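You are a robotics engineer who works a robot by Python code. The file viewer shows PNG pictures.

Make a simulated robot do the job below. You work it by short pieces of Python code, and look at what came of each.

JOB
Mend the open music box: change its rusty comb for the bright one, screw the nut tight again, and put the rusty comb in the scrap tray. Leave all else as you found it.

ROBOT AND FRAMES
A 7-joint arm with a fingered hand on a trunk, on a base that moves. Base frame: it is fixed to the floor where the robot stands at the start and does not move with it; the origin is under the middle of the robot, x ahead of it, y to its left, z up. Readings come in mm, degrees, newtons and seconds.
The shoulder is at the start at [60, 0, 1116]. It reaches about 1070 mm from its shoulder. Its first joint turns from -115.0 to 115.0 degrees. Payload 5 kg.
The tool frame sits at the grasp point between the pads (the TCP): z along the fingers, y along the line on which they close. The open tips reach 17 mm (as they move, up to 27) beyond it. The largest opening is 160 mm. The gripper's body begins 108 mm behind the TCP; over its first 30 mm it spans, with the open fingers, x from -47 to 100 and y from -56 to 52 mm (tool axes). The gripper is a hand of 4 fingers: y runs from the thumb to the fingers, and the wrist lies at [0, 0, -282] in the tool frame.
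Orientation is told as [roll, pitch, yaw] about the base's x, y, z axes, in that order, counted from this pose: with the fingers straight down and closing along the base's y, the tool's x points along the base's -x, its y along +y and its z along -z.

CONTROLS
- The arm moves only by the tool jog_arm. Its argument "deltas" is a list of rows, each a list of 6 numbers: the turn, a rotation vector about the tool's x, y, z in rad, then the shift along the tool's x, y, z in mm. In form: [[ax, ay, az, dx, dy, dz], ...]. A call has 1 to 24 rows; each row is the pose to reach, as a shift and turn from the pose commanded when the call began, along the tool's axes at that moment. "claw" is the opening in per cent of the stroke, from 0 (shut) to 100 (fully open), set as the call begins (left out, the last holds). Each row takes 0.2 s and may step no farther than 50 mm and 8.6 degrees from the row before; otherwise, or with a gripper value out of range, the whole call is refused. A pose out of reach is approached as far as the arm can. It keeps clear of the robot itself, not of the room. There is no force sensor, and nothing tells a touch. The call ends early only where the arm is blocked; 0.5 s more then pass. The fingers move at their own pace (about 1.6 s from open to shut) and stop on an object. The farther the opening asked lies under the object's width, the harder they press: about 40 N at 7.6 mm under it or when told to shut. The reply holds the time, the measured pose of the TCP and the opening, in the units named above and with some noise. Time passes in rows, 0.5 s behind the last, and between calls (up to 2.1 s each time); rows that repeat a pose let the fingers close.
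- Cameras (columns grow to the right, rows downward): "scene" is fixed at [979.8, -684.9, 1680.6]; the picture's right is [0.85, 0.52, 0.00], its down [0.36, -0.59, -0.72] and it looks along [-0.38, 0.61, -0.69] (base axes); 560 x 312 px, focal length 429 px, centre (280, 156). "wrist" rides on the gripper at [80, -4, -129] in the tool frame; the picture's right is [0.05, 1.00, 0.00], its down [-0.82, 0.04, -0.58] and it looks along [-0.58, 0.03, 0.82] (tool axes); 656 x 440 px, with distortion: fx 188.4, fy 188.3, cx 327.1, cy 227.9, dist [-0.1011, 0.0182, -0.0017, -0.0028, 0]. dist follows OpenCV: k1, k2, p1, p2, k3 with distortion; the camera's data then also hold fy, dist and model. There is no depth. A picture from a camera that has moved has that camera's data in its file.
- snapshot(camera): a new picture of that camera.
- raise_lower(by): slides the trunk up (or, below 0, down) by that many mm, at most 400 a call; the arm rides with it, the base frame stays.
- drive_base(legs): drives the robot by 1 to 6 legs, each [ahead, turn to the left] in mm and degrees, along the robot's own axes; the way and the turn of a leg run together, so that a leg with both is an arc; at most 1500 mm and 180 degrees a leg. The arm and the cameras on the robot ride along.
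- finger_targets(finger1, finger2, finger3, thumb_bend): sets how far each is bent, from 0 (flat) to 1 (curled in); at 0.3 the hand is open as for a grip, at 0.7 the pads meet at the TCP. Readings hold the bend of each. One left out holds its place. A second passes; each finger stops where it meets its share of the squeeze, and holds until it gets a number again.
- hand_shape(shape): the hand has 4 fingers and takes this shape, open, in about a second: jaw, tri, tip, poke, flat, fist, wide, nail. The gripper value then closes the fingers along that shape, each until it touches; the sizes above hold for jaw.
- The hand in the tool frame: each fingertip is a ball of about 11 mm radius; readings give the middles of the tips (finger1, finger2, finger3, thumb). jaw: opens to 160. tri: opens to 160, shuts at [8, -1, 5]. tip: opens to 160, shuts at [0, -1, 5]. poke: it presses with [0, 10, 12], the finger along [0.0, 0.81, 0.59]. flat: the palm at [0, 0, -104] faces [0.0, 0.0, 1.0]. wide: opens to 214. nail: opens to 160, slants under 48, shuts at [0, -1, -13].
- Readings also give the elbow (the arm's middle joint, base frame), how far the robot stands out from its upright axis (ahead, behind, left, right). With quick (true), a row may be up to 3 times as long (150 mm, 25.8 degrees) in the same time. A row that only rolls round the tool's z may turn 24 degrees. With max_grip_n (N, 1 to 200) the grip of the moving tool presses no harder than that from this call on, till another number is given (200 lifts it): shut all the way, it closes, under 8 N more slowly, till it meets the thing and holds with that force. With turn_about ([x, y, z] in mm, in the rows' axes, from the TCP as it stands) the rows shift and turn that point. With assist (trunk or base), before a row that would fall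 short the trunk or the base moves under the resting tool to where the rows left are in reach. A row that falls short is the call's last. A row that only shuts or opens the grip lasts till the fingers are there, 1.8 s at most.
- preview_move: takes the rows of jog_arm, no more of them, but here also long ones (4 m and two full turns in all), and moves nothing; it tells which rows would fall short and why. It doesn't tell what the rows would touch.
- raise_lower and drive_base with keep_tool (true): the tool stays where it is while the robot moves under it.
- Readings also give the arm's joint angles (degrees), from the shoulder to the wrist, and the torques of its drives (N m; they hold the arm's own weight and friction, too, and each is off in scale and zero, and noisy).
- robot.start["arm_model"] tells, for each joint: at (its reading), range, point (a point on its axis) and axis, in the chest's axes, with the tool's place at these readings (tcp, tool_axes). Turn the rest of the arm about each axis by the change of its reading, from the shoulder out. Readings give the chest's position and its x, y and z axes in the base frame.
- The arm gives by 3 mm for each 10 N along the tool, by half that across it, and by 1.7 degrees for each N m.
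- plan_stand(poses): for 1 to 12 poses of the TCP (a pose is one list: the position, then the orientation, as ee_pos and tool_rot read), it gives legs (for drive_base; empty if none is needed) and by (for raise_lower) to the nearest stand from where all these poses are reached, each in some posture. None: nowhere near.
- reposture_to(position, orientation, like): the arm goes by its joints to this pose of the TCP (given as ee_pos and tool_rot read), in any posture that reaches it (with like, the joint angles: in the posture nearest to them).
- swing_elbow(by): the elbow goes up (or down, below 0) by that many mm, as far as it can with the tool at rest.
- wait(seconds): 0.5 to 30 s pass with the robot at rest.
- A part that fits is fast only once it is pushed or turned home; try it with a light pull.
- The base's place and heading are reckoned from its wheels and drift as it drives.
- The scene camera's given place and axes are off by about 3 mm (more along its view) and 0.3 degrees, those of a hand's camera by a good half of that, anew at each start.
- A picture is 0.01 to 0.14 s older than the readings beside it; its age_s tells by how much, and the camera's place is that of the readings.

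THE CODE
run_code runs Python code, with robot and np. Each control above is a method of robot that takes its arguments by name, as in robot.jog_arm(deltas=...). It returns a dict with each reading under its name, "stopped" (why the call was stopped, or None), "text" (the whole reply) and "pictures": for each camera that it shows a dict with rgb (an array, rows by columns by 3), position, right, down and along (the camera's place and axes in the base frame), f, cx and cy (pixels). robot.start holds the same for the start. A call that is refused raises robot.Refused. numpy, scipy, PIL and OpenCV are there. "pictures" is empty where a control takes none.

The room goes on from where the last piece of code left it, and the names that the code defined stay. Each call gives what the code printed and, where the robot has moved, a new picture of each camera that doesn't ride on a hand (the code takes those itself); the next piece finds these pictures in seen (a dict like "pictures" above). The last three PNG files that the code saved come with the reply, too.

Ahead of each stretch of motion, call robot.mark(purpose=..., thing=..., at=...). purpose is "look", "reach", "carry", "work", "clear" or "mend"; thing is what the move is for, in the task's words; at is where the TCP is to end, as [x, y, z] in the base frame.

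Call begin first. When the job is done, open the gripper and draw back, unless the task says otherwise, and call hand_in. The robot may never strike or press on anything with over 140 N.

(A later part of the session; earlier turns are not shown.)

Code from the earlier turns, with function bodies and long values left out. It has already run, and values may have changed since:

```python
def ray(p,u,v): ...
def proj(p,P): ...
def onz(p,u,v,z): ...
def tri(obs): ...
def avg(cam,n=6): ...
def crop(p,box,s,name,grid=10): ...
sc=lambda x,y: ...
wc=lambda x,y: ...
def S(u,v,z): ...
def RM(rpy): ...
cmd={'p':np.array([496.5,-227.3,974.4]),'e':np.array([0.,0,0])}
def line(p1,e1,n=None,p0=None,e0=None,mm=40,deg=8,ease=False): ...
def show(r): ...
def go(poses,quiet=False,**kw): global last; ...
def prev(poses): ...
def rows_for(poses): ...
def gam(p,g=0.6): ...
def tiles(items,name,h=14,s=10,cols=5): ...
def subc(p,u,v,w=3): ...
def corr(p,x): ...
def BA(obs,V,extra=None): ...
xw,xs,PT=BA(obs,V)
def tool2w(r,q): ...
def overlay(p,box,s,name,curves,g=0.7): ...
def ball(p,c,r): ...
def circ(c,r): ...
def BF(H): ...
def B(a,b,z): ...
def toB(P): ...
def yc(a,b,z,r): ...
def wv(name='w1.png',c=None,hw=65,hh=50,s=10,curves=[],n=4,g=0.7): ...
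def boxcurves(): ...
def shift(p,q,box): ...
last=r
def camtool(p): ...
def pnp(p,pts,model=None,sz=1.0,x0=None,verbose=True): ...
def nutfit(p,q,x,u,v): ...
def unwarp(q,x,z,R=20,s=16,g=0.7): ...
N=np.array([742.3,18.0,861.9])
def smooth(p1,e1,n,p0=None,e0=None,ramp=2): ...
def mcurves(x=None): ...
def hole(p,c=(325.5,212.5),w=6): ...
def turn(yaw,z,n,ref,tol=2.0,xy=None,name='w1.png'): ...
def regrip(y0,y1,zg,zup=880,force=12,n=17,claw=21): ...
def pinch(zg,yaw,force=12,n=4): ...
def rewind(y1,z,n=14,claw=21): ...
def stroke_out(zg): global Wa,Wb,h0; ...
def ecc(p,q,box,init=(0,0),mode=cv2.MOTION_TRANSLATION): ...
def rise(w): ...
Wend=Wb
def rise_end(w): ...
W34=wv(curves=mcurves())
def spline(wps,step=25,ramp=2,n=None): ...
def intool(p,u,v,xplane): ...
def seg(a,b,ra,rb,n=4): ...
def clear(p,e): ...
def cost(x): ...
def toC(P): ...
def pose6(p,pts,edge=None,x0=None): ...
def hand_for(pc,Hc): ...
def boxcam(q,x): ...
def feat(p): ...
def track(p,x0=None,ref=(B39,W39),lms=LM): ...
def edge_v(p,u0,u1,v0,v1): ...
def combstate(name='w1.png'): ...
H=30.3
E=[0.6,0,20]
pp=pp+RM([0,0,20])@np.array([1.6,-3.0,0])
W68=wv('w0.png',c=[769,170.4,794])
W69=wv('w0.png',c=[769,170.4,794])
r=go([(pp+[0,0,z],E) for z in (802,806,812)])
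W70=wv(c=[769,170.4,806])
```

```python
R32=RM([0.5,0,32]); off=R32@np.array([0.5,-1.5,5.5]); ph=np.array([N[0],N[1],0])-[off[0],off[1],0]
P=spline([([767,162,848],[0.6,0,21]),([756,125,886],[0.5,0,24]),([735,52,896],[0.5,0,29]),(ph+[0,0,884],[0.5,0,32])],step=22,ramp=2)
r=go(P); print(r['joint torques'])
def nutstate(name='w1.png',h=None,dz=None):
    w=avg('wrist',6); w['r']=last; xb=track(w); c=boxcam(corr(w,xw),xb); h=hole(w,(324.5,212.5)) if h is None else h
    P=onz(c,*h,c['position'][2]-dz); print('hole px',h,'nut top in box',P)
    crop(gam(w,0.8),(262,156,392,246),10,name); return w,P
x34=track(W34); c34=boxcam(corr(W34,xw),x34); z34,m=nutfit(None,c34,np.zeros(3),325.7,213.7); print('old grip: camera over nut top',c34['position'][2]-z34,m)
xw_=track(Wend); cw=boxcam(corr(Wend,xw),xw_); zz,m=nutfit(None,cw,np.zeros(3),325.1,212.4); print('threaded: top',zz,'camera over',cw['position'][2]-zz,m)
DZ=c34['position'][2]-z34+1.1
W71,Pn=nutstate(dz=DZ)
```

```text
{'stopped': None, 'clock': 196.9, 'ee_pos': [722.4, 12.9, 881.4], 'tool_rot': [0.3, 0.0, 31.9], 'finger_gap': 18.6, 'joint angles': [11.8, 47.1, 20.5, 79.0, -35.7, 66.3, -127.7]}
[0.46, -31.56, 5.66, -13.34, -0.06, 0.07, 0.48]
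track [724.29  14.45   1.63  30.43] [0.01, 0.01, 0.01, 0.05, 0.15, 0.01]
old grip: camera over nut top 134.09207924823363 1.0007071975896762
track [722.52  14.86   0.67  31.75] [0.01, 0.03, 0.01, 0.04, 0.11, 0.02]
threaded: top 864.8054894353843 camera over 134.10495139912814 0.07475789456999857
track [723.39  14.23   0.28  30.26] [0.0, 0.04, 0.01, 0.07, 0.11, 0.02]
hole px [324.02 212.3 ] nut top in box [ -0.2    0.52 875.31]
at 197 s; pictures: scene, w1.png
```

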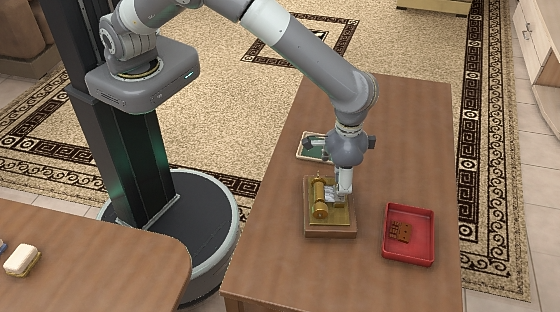

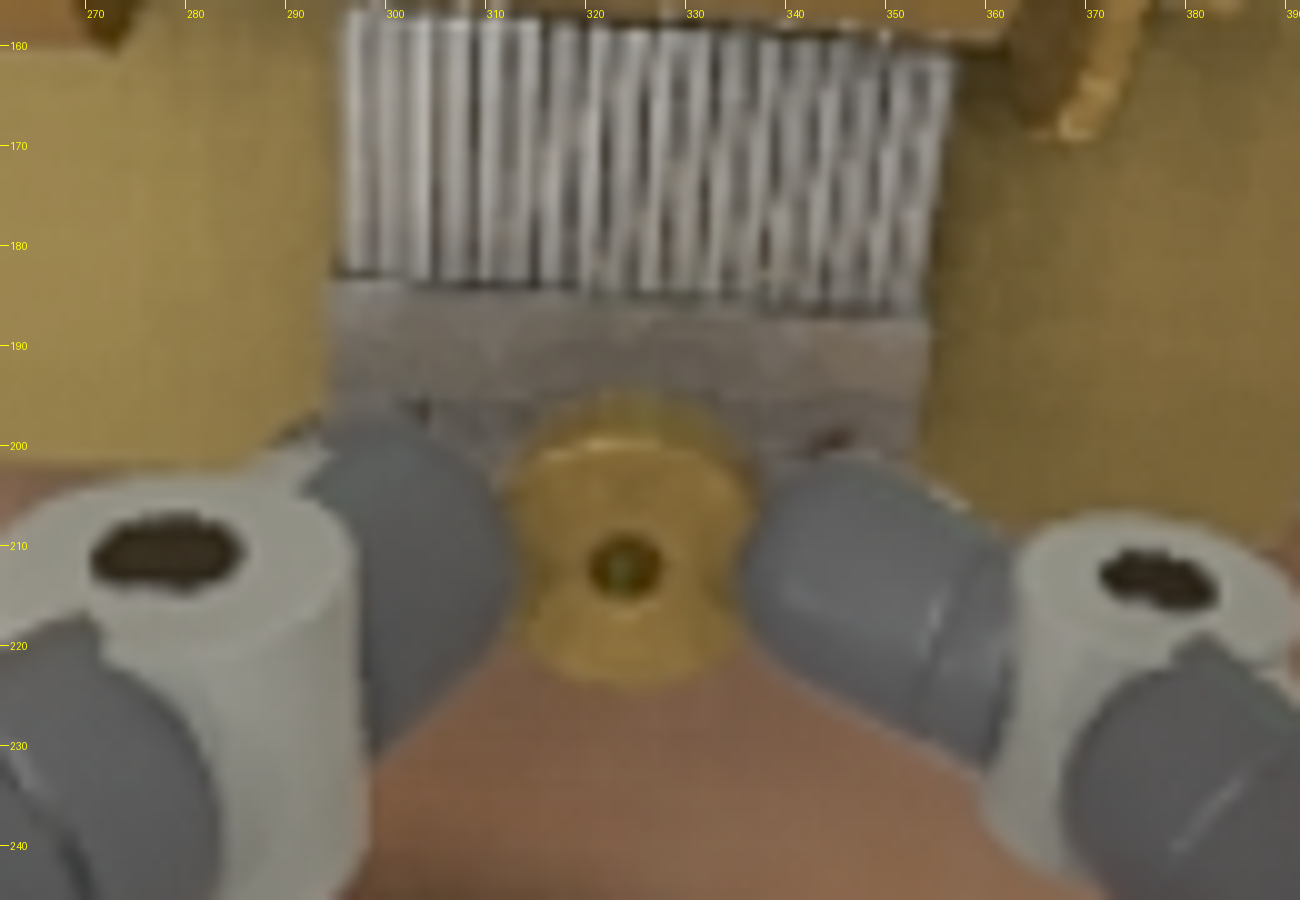

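```python
pc=cmd['p']+BF(H)@np.array([0.3,-0.5,0]); ec=cmd['e'].copy()
r=go([(pc+[0,0,-z],ec) for z in (1.5,3.5,5.5,7.5,9.5,11.5)]); print(r['joint torques'],r['fingertips'])
W72,Pn=nutstate(dz=DZ)
```

```text
{'stopped': None, 'clock': 198.5, 'ee_pos': [722.0, 13.0, 873.0], 'tool_rot': [0.2, 0.1, 31.8], 'finger_gap': 19.1, 'joint angles': [11.6, 48.0, 20.3, 79.0, -35.8, 65.3, -127.1]}
[0.71, -30.41, 6.23, -12.41, 0.23, 0.03, 0.37] [[30.5, 98.1, 4.8], [0.2, 17.9, 6.4], [-29.9, 94.9, 4.1], [0.0, -22.0, 4.0]]
track [724.05  14.61   0.37  30.31] [0.0, 0.02, 0.01, 0.04, 0.16, 0.01]
hole px [324.03 211.97] nut top in box [ -0.38  -0.15 865.62]
at 198 s; pictures: scene, w1.png
```

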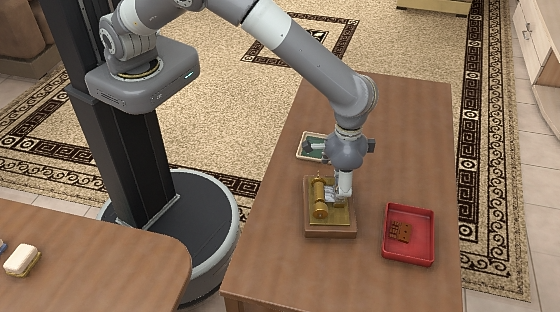

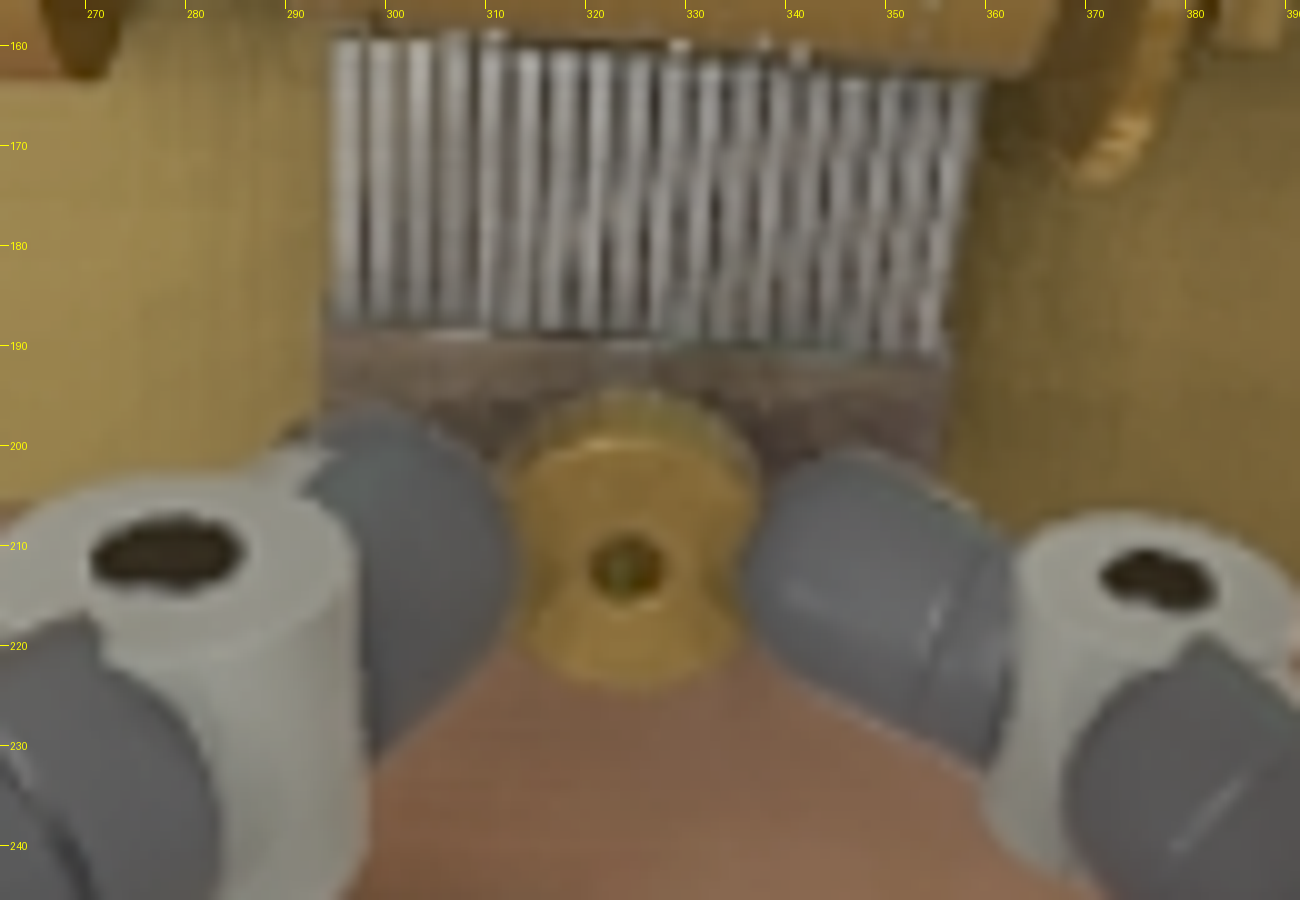

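```python
robot.mark(purpose='work',thing='nut',at=[N[0],N[1],871])
AX=(cmd['p']+RM(cmd['e'])@np.array([0.5,-1.5,0]))[:2]; print(AX)
def turn2(yaw,z,n,ref,off=(0,0),tol=2.5,name='w1.png',ax=None):
    ax=AX if ax is None else ax
    y0=cmd['e'][2]; z0=cmd['p'][2]; w=np.array([min(1,(i+1)/3,(n-i)/3) for i in range(n)]); t=np.cumsum(w)/w.sum()
    c0=cmd['p'][:2]+(RM([0,0,y0])@np.r_[off,0])[:2]; P=[]
    for s in t:
        y=y0+(yaw-y0)*s; k=min(1,3*s); c=c0+(ax-c0)*k
        P.append((np.r_[c-(RM([0,0,y])@np.r_[off,0])[:2],z0+(z-z0)*min(1,2*s)],np.array([cmd['e'][0]*(1-s),0,y])))
    r=go(P); print(r['fingertips'][1],r['fingertips'][3],r['joint torques'])
    w=wv(name,curves=mcurves()); h=hole(w,ref); print('hole',h)
    return bool(np.linalg.norm(h-ref)<tol and r['fingertips'][1][1]-r['fingertips'][3][1]>36 and not r['stopped']),w
h0=hole(W72)
ok,Wc=turn2(-70,870.3,16,h0,off=(0.3,-1.2),name='w0.png')
if ok: ok,Wd=turn2(-153,869.8,14,h0,off=(0.3,-1.2))
print(ok)
```

```text
[724.54  13.88]
{'stopped': None, 'clock': 201.9, 'ee_pos': [724.2, 13.6, 871.1], 'tool_rot': [-0.1, 0.1, -70.1], 'finger_gap': 20.1, 'joint angles': [-1.7, 46.5, -0.8, 78.7, -16.4, 63.5, -36.6]}
[-0.1, 18.9, 5.6] [0.0, -22.1, 3.0] [1.91, -29.23, 1.32, -11.43, -0.44, -0.1, 0.45]
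hole [324.91 212.65]
{'stopped': None, 'clock': 204.9, 'ee_pos': [724.2, 12.8, 871.2], 'tool_rot': [0.0, 0.2, -153.0], 'finger_gap': 18.1, 'joint angles': [-13.8, 48.0, -20.0, 79.1, 0.6, 64.8, 35.1]}
[0.1, 17.7, 6.2] [-0.2, -22.4, 3.9] [0.45, -28.91, -0.41, -10.28, -0.13, 0.02, 0.45]
hole [324.85 212.74]
True
at 205 s; pictures: scene, w0.png, w1.png
```

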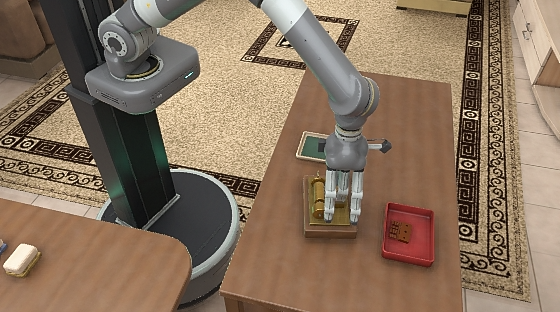

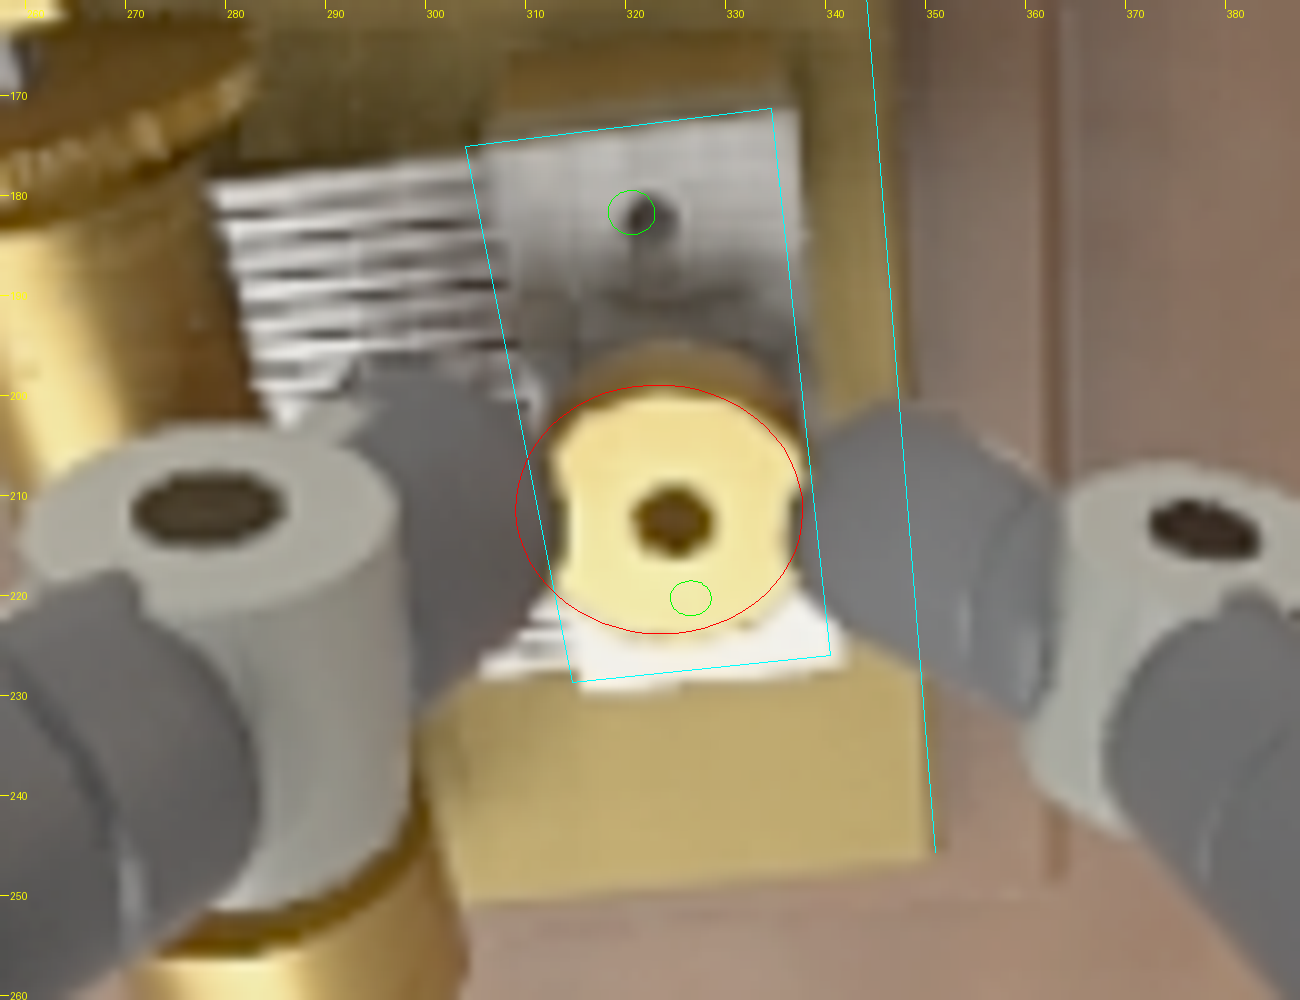

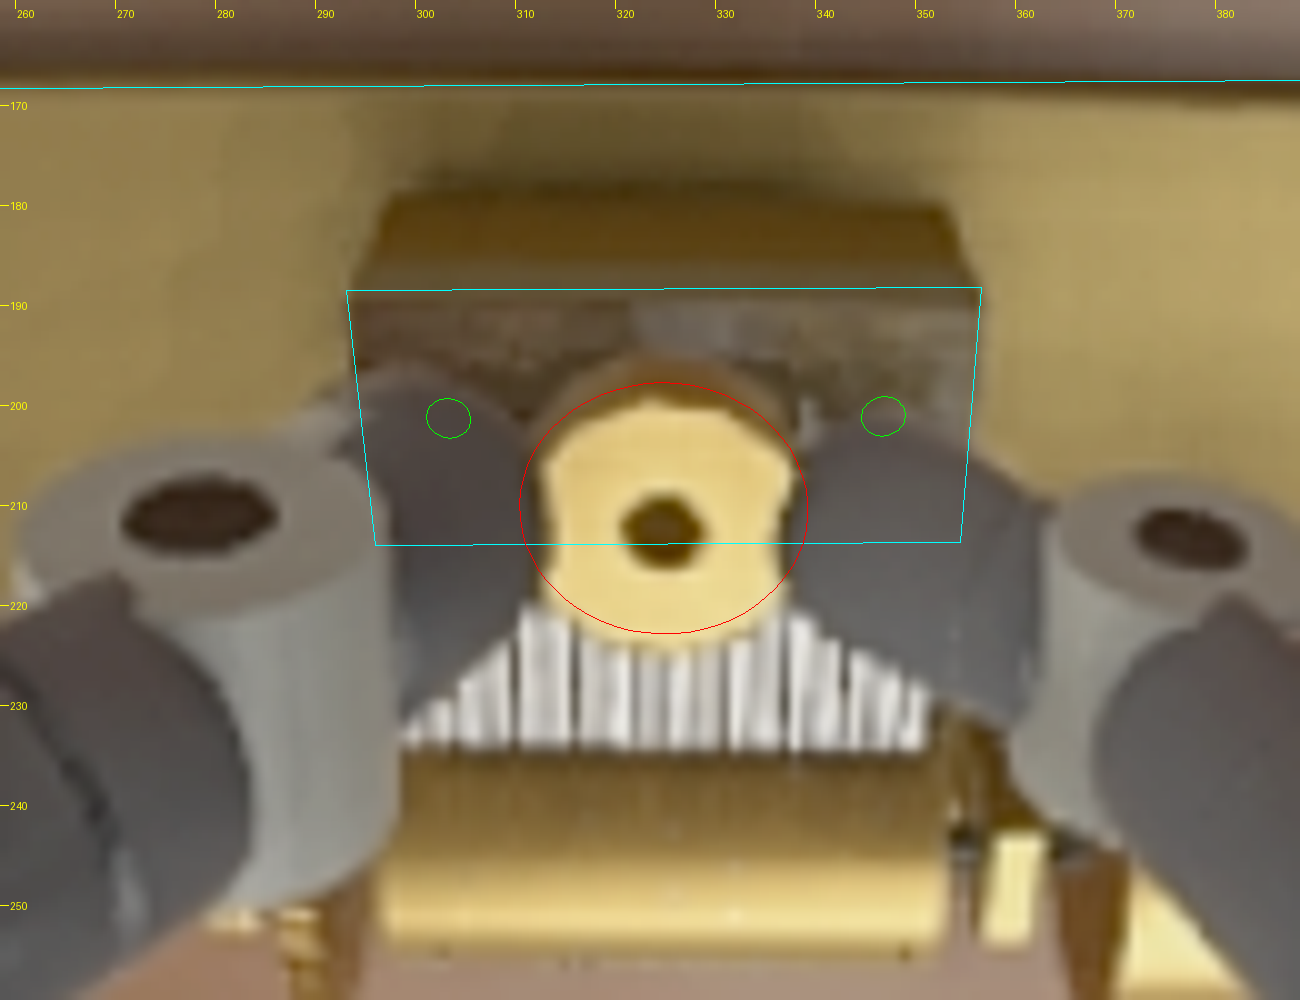

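```python
N[:2]=[724.0,13.7]; AX=np.array([724.2,13.6])
def nutheight(w):
    xb=track(w); c=boxcam(corr(w,xw),xb); h=hole(w,(325,212.5)); z,m=nutfit(None,c,np.zeros(3),*h); print('nut top',round(z,2),'miss',round(m,2),'px',h); return z,h,xb
def stroke_in(zg,bias=0.8,force=12):
    global We,Wc,Wd,h0
    rewind(32,zg+0.5); pinch(zg,32,force=force)
    We=wv('w2.png',curves=mcurves()); z,h0,xb=nutheight(We)
    if abs(h0[0]-325.7)>3 or not 209.5<h0[1]<216: return False
    robot.mark(purpose='work',thing='nut',at=[N[0],N[1],zg-0.5])
    off=(0,(h0[0]-326)*0.4)
    ok,Wc=turn2(-70,zg-bias*0.5,16,h0,off=off,name='w0.png')
    if ok: ok,Wd=turn2(-153,zg-bias,13,h0,off=off)
    return ok
print(stroke_in(869.8,bias=1.5))
```

```text
{'stopped': None, 'clock': 208.5, 'ee_pos': [722.2, 12.9, 868.7], 'tool_rot': [0.0, 0.3, 32.1], 'finger_gap': 33.5, 'joint angles': [12.0, 48.3, 20.9, 79.1, -36.7, 65.2, -126.8]}
{'stopped': None, 'clock': 209.5, 'ee_pos': [724.6, 13.6, 869.5], 'tool_rot': [0.0, 0.3, 31.8], 'finger_gap': 19.6, 'joint angles': [11.9, 48.3, 20.8, 78.9, -36.7, 65.3, -126.6]}
[0.03, 0.65, 0.01, 0.65] [-0.5, 20.1, 6.3] [0.1, -23.5, 3.8]
track [724.21  14.02   1.45  30.28] [0.0, 0.01, 0.01, 0.06, 0.18, 0.01]
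nut top 864.2 miss 0.32 px [326.01 213.17]
{'stopped': None, 'clock': 213.0, 'ee_pos': [722.7, 12.9, 869.0], 'tool_rot': [0.3, 0.3, -69.9], 'finger_gap': 19.1, 'joint angles': [-1.0, 46.3, 0.1, 79.4, -16.7, 62.6, -36.1]}
[-0.5, 20.1, 6.3] [0.4, -20.9, 4.0] [1.76, -31.98, 1.39, -12.0, -0.27, 0.24, 0.44]
hole [326.02 213.83]
{'stopped': None, 'clock': 215.8, 'ee_pos': [722.7, 12.8, 868.5], 'tool_rot': [-0.1, 0.1, -153.1], 'finger_gap': 19.5, 'joint angles': [-13.4, 48.0, -19.3, 79.2, 0.1, 64.4, 35.7]}
[-0.2, 18.7, 5.8] [-0.3, -20.8, 3.5] [2.07, -29.56, -1.65, -9.99, -0.54, 0.02, 0.45]
hole [325.81 213.82]
True
at 216 s; pictures: scene, w2.png, w0.png, w1.png
```

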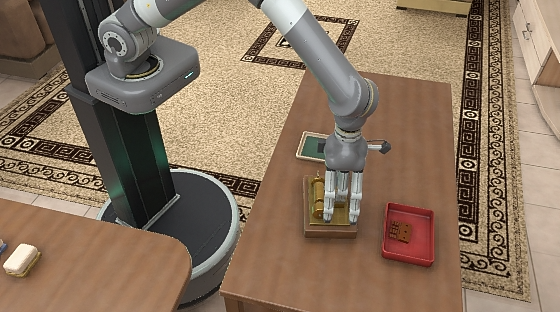

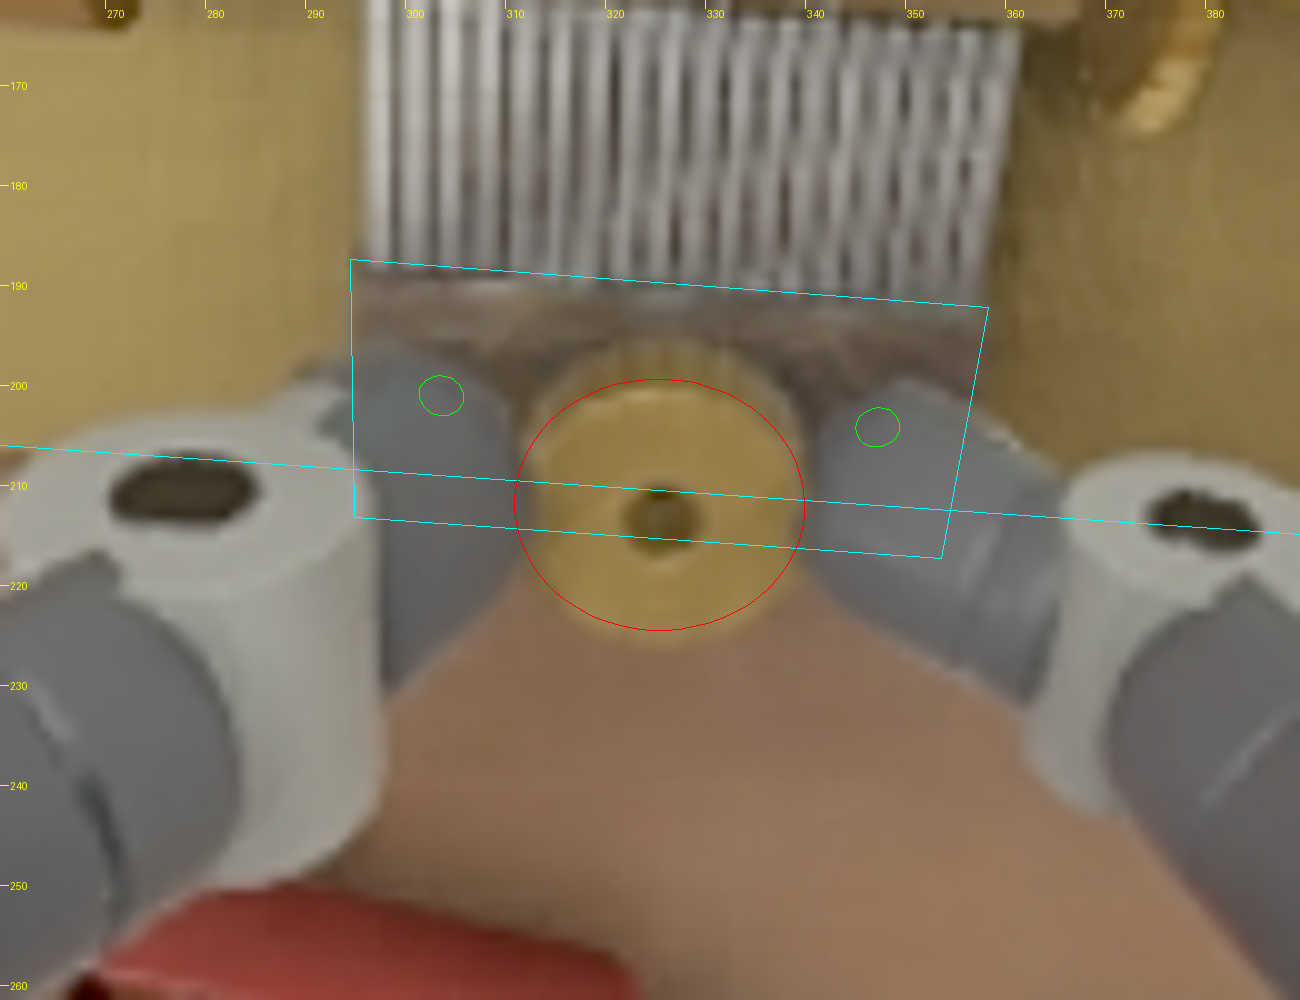

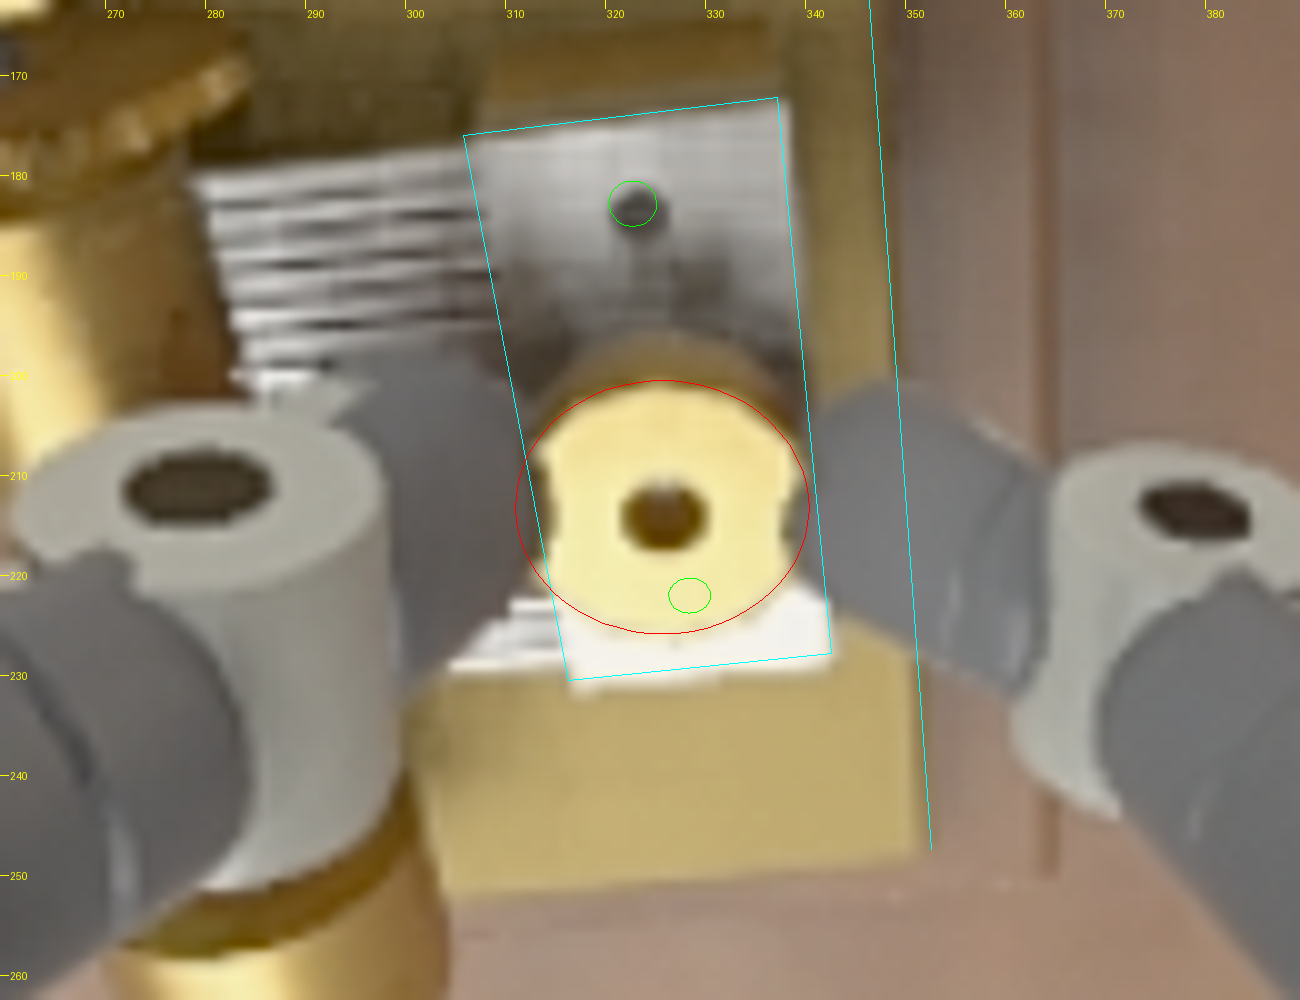

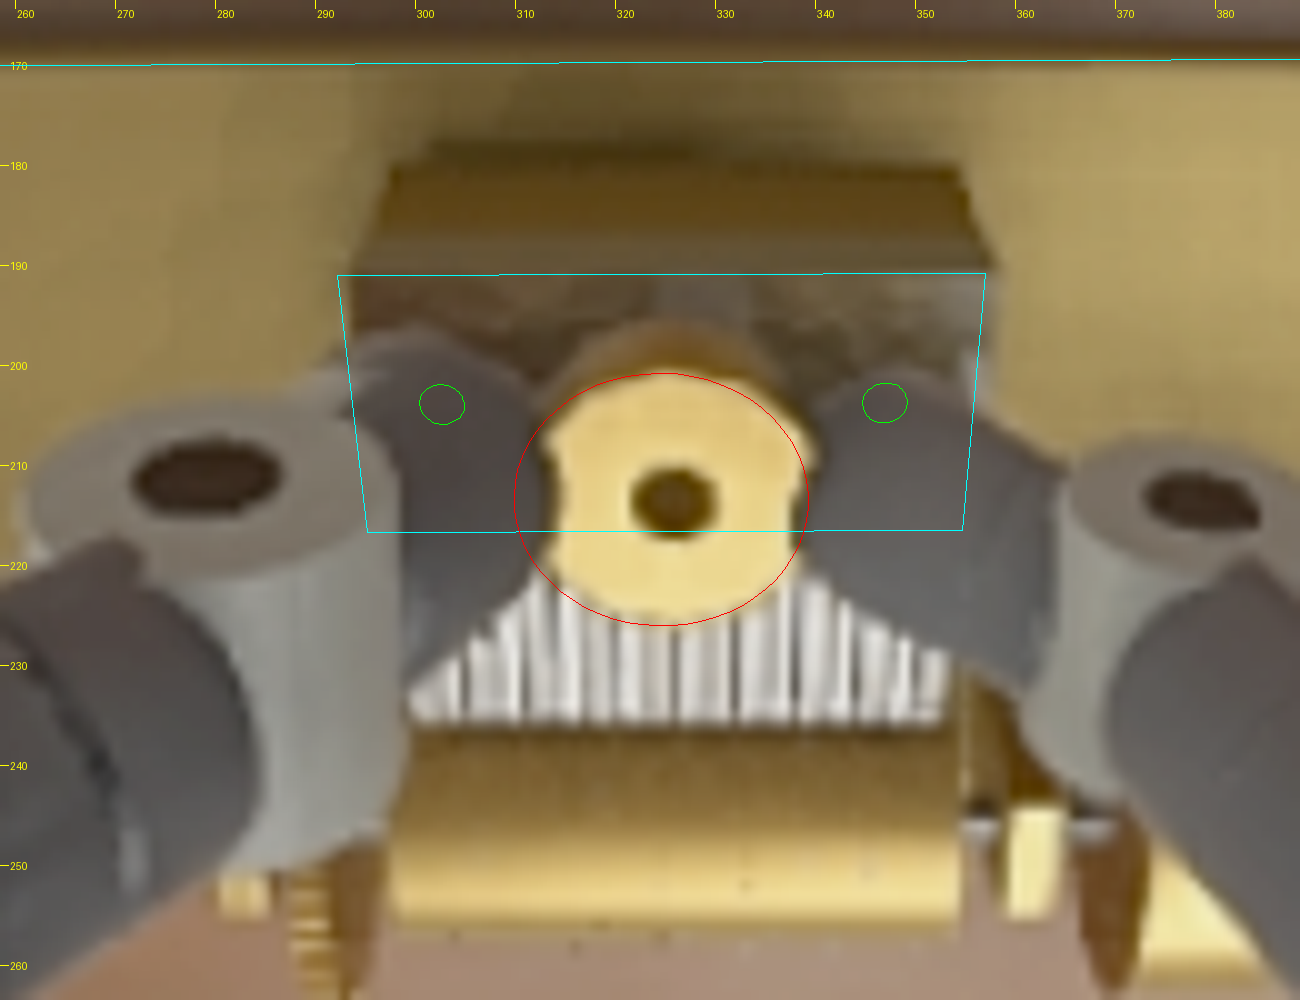

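```python
import inspect
print(cmd)
print(last['text'] if isinstance(last,dict) and 'text' in last else last)
w=wv('now.png')
```

```text
{'p': array([724.2,  13.6, 868.3]), 'e': array([   0.,    0., -153.])}
clock: 215.8
ee_pos: [722.7, 12.8, 868.5]
tool_rot: [-0.1, 0.1, -153.1]
finger_gap: 19.5
shape: tip
bend: [0.27, 0.66, 0.27, 0.65]
fingertips: [[29.6, 95.6, 5.1], [-0.2, 18.7, 5.8], [-29.4, 94.8, 4.4], [-0.3, -20.8, 3.5]]
joint angles: [-13.4, 48.0, -19.3, 79.2, 0.1, 64.4, 35.7]
joint torques: [2.07, -29.56, -1.65, -9.99, -0.54, 0.02, 0.45]
elbow: [366.7, 60.7, 1347.0]
joints allow a turn about the tool's z of: [200.0, -240.0]
trunk travel left (down, up): [-725.0, 265.0]
robot x, y, heading: [2.0, 2.0, 0.4]
stands out: [821.0, 302.0, 345.0, 345.0]
chest position: [13.0, -0.2, 1117.5]
chest axes: [[0.9999, 0.0, -0.0113], [0.0, 1.0, 0.0001], [0.0113, -0.0001, 0.9999]]
at 216 s; pictures: now.png
```

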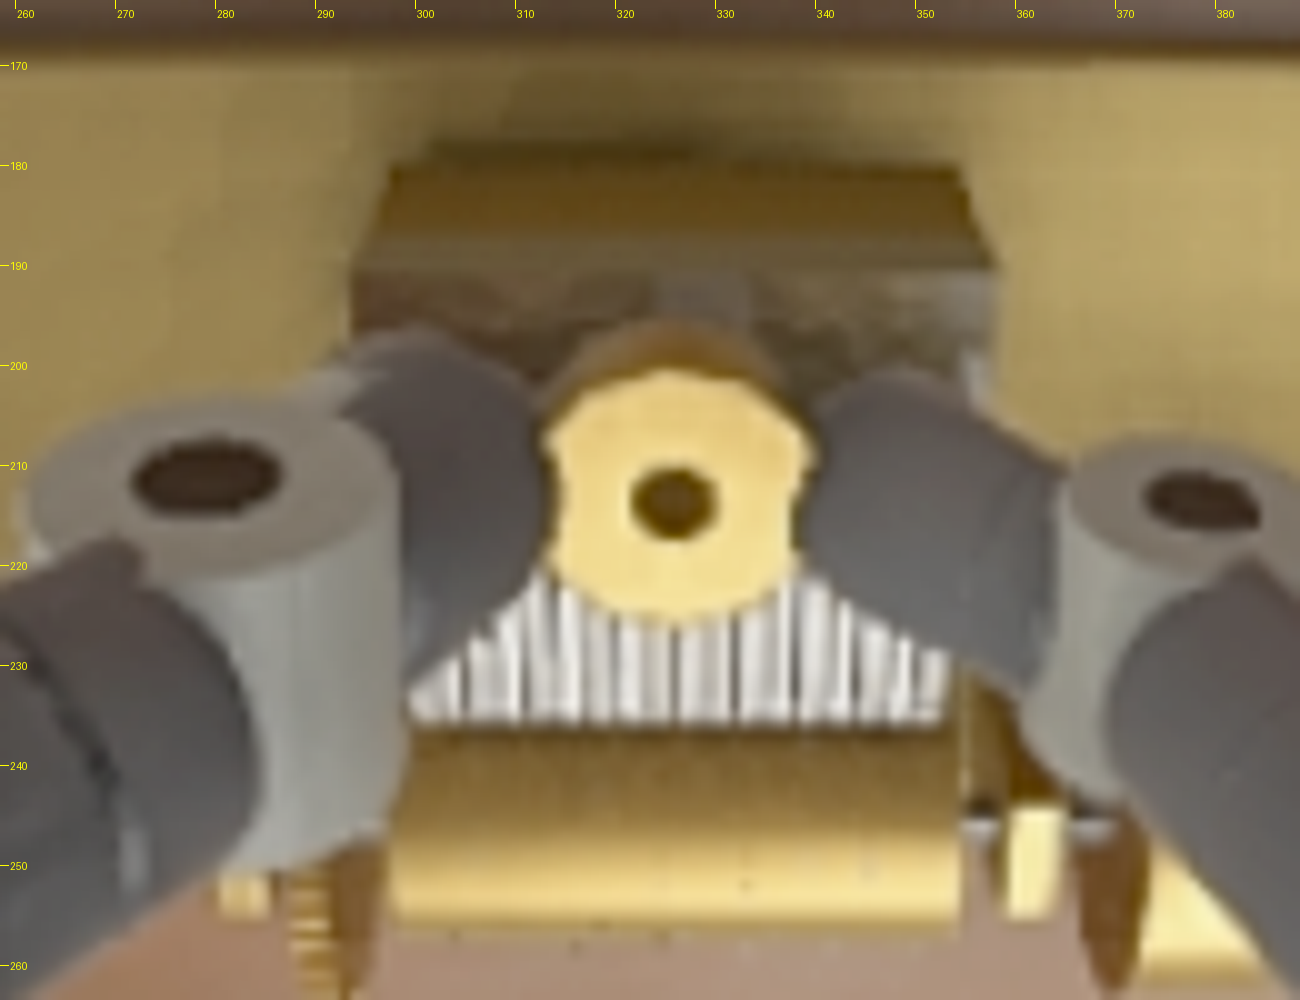

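```python
ok=stroke_in(868.9,0.5); print(ok)
```

```text
{'stopped': None, 'clock': 219.5, 'ee_pos': [722.6, 12.7, 868.5], 'tool_rot': [0.1, 0.0, 32.0], 'finger_gap': 35.6, 'joint angles': [12.5, 48.4, 21.5, 79.2, -37.0, 64.9, -126.4]}
{'stopped': None, 'clock': 220.5, 'ee_pos': [724.4, 13.0, 868.4], 'tool_rot': [0.0, -0.1, 31.8], 'finger_gap': 21.3, 'joint angles': [12.3, 48.6, 21.4, 78.8, -37.1, 65.2, -126.3]}
[0.03, 0.65, 0.04, 0.65] [0.0, 21.3, 5.5] [0.0, -23.1, 4.1]
track [723.9   14.4    0.71  30.45] [0.0, 0.01, 0.01, 0.07, 0.14, 0.01]
nut top 863.19 miss 0.01 px [325.51 211.62]
{'stopped': None, 'clock': 224.1, 'ee_pos': [723.3, 12.5, 868.1], 'tool_rot': [0.0, -0.1, -70.0], 'finger_gap': 19.8, 'joint angles': [-1.0, 46.6, 0.4, 79.2, -17.5, 62.8, -35.3]}
[0.0, 19.0, 6.7] [-0.9, -21.1, 3.4] [-0.69, -30.35, 3.66, -11.94, 0.35, 0.37, 0.43]
hole [326.02 213.58]
{'stopped': None, 'clock': 227.2, 'ee_pos': [722.2, 13.1, 868.4], 'tool_rot': [-0.1, -0.3, -152.9], 'finger_gap': 19.8, 'joint angles': [-13.0, 48.1, -18.7, 78.9, -0.7, 64.9, 35.8]}
[0.0, 19.0, 6.7] [0.0, -22.0, 4.1] [1.73, -32.31, -1.49, -13.01, -0.4, -0.68, 0.41]
hole [325.5  212.89]
True
at 227 s; pictures: scene, w2.png, w0.png, w1.png
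```

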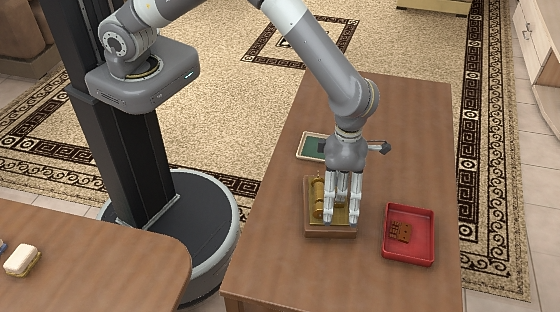

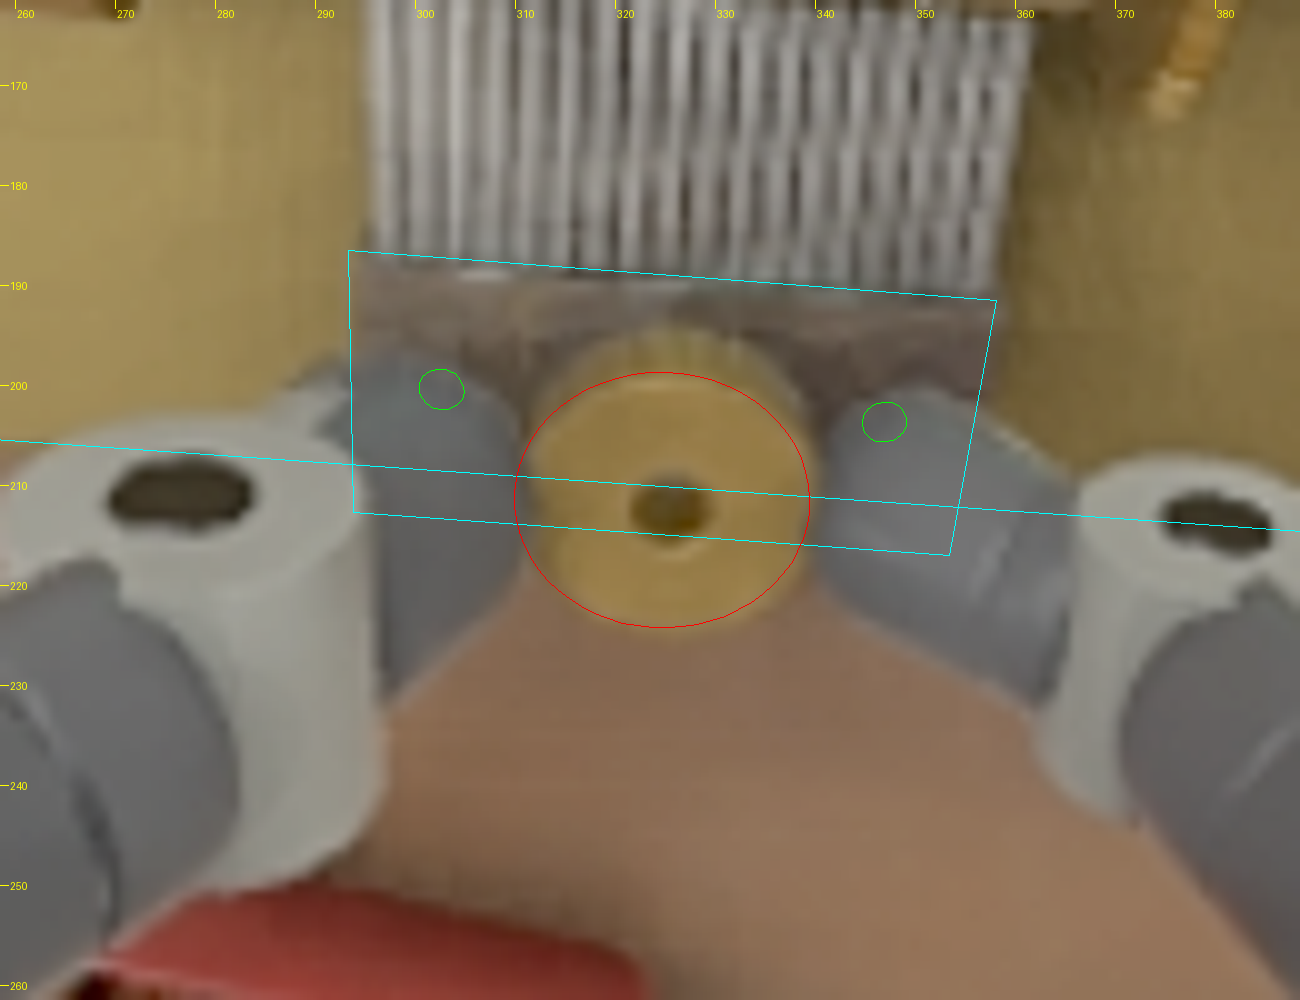

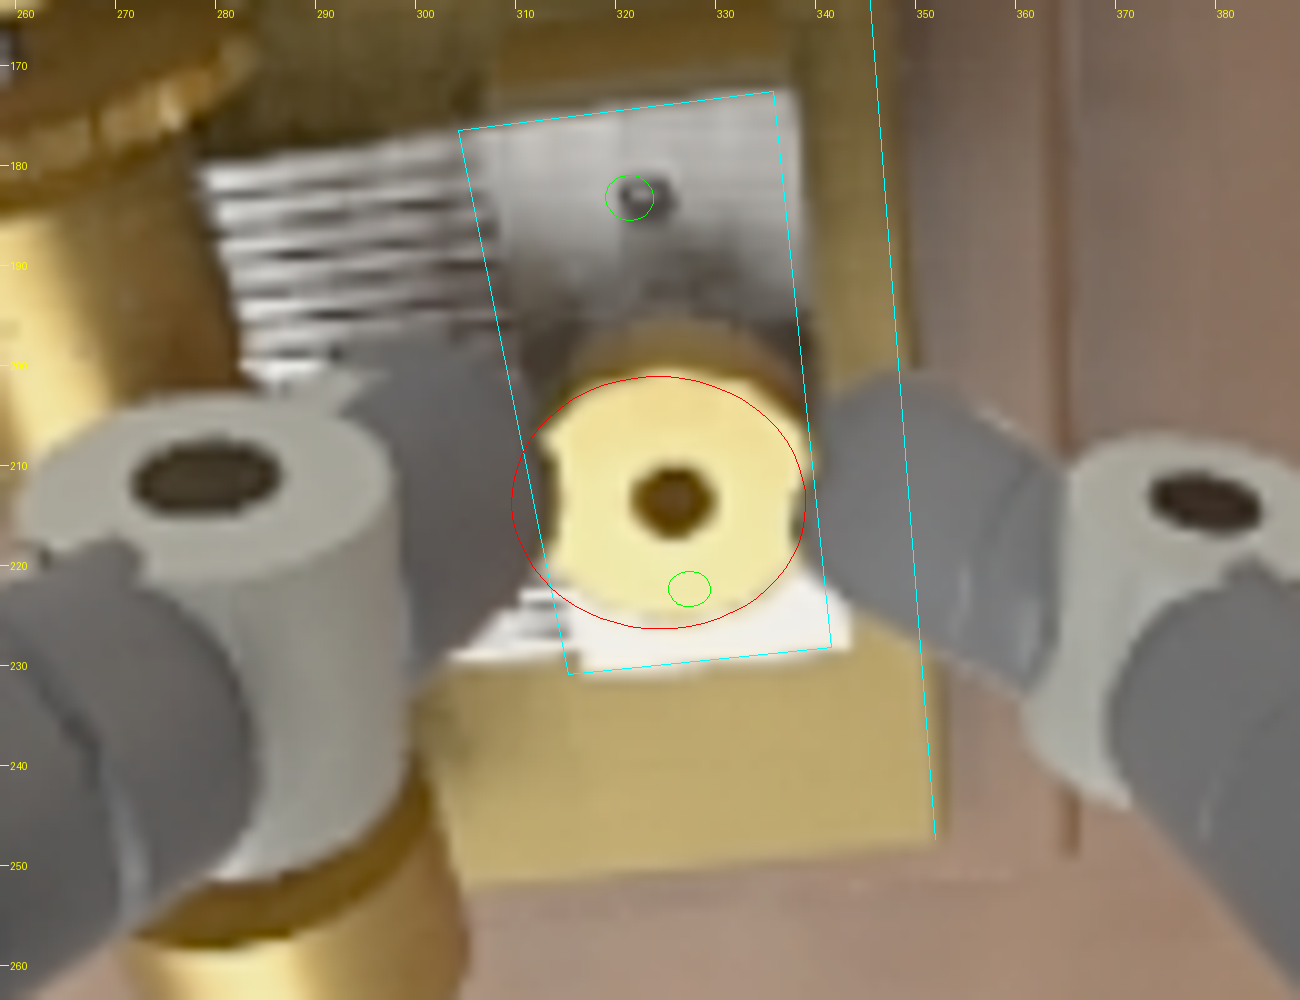

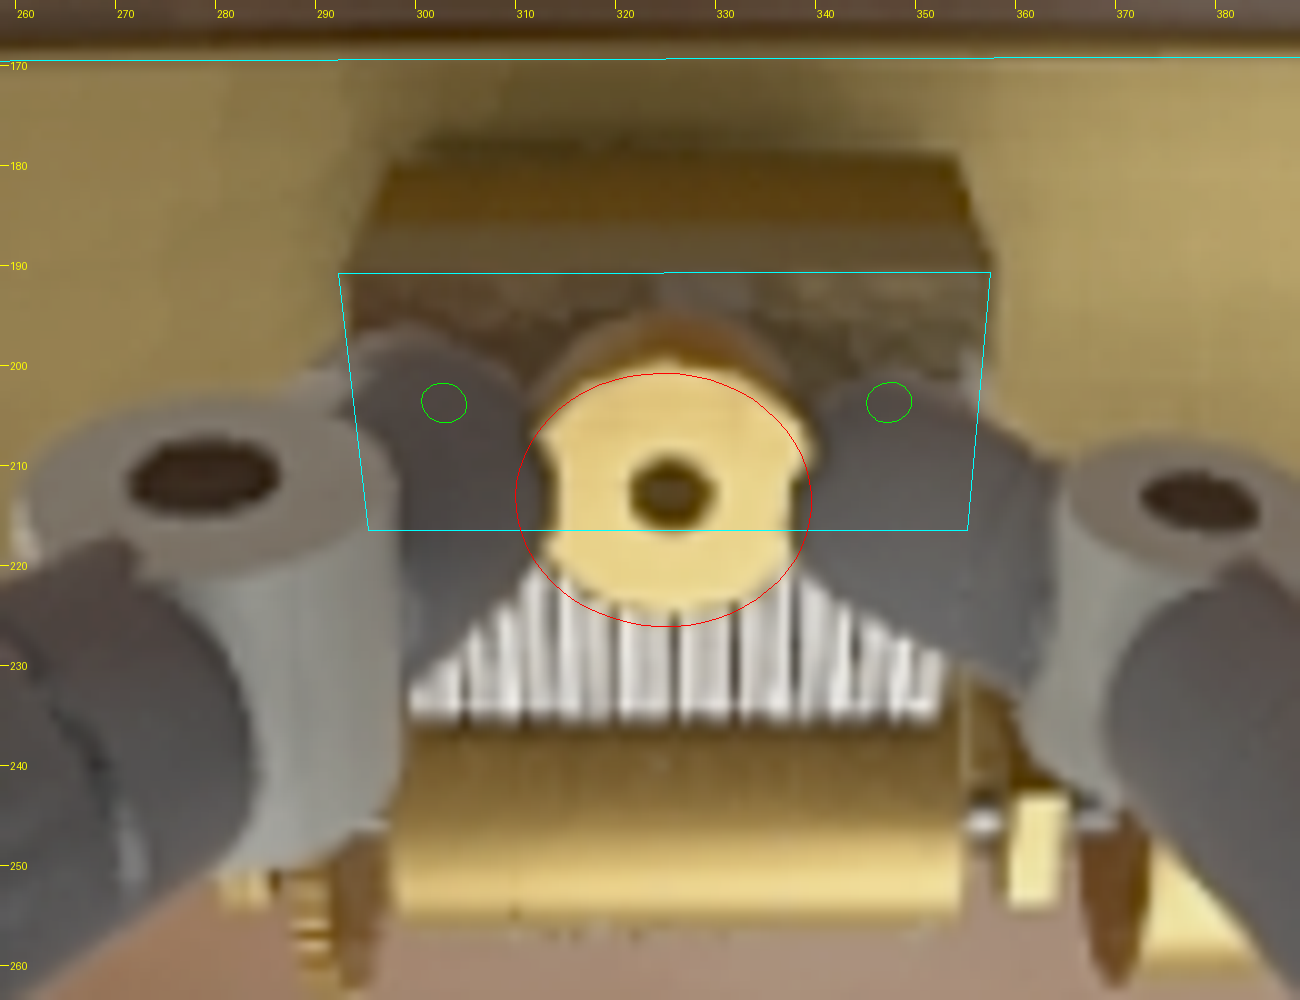

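```python
ok=stroke_in(868.7,0.4); print(ok)
```

```text
{'stopped': None, 'clock': 230.8, 'ee_pos': [722.8, 14.0, 868.8], 'tool_rot': [-0.2, 0.2, 32.1], 'finger_gap': 33.5, 'joint angles': [12.5, 48.3, 21.7, 79.3, -37.6, 65.1, -126.0]}
{'stopped': None, 'clock': 232.7, 'ee_pos': [722.7, 14.1, 868.7], 'tool_rot': [-0.1, 0.2, 31.8], 'finger_gap': 19.6, 'joint angles': [12.5, 48.3, 21.6, 79.3, -37.6, 65.1, -125.8]}
[0.15, 0.66, 0.2, 0.65] [0.6, 18.9, 6.0] [0.2, -22.2, 3.3]
track [723.34  14.47  -0.25  30.42] [0.0, 0.01, 0.01, 0.06, 0.13, 0.01]
nut top 862.93 miss 0.03 px [325.26 213.96]
{'stopped': None, 'clock': 236.3, 'ee_pos': [723.7, 14.1, 868.2], 'tool_rot': [0.1, 0.1, -69.8], 'finger_gap': 20.0, 'joint angles': [-0.5, 46.4, 1.0, 79.4, -17.6, 62.5, -35.3]}
[0.6, 18.9, 6.0] [-0.4, -22.0, 3.3] [3.45, -32.01, 0.91, -13.65, -0.71, -0.4, 0.42]
hole [325.73 214.25]
{'stopped': None, 'clock': 239.1, 'ee_pos': [723.9, 13.7, 867.9], 'tool_rot': [-0.2, 0.1, -152.9], 'finger_gap': 20.1, 'joint angles': [-12.6, 48.0, -18.1, 79.1, -0.8, 64.4, 36.0]}
[0.6, 18.9, 6.0] [-0.4, -22.0, 3.3] [0.97, -30.2, -0.97, -12.04, -0.2, -0.06, 0.49]
hole [325.7  213.75]
True
at 239 s; pictures: scene, w2.png, w0.png, w1.png
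```

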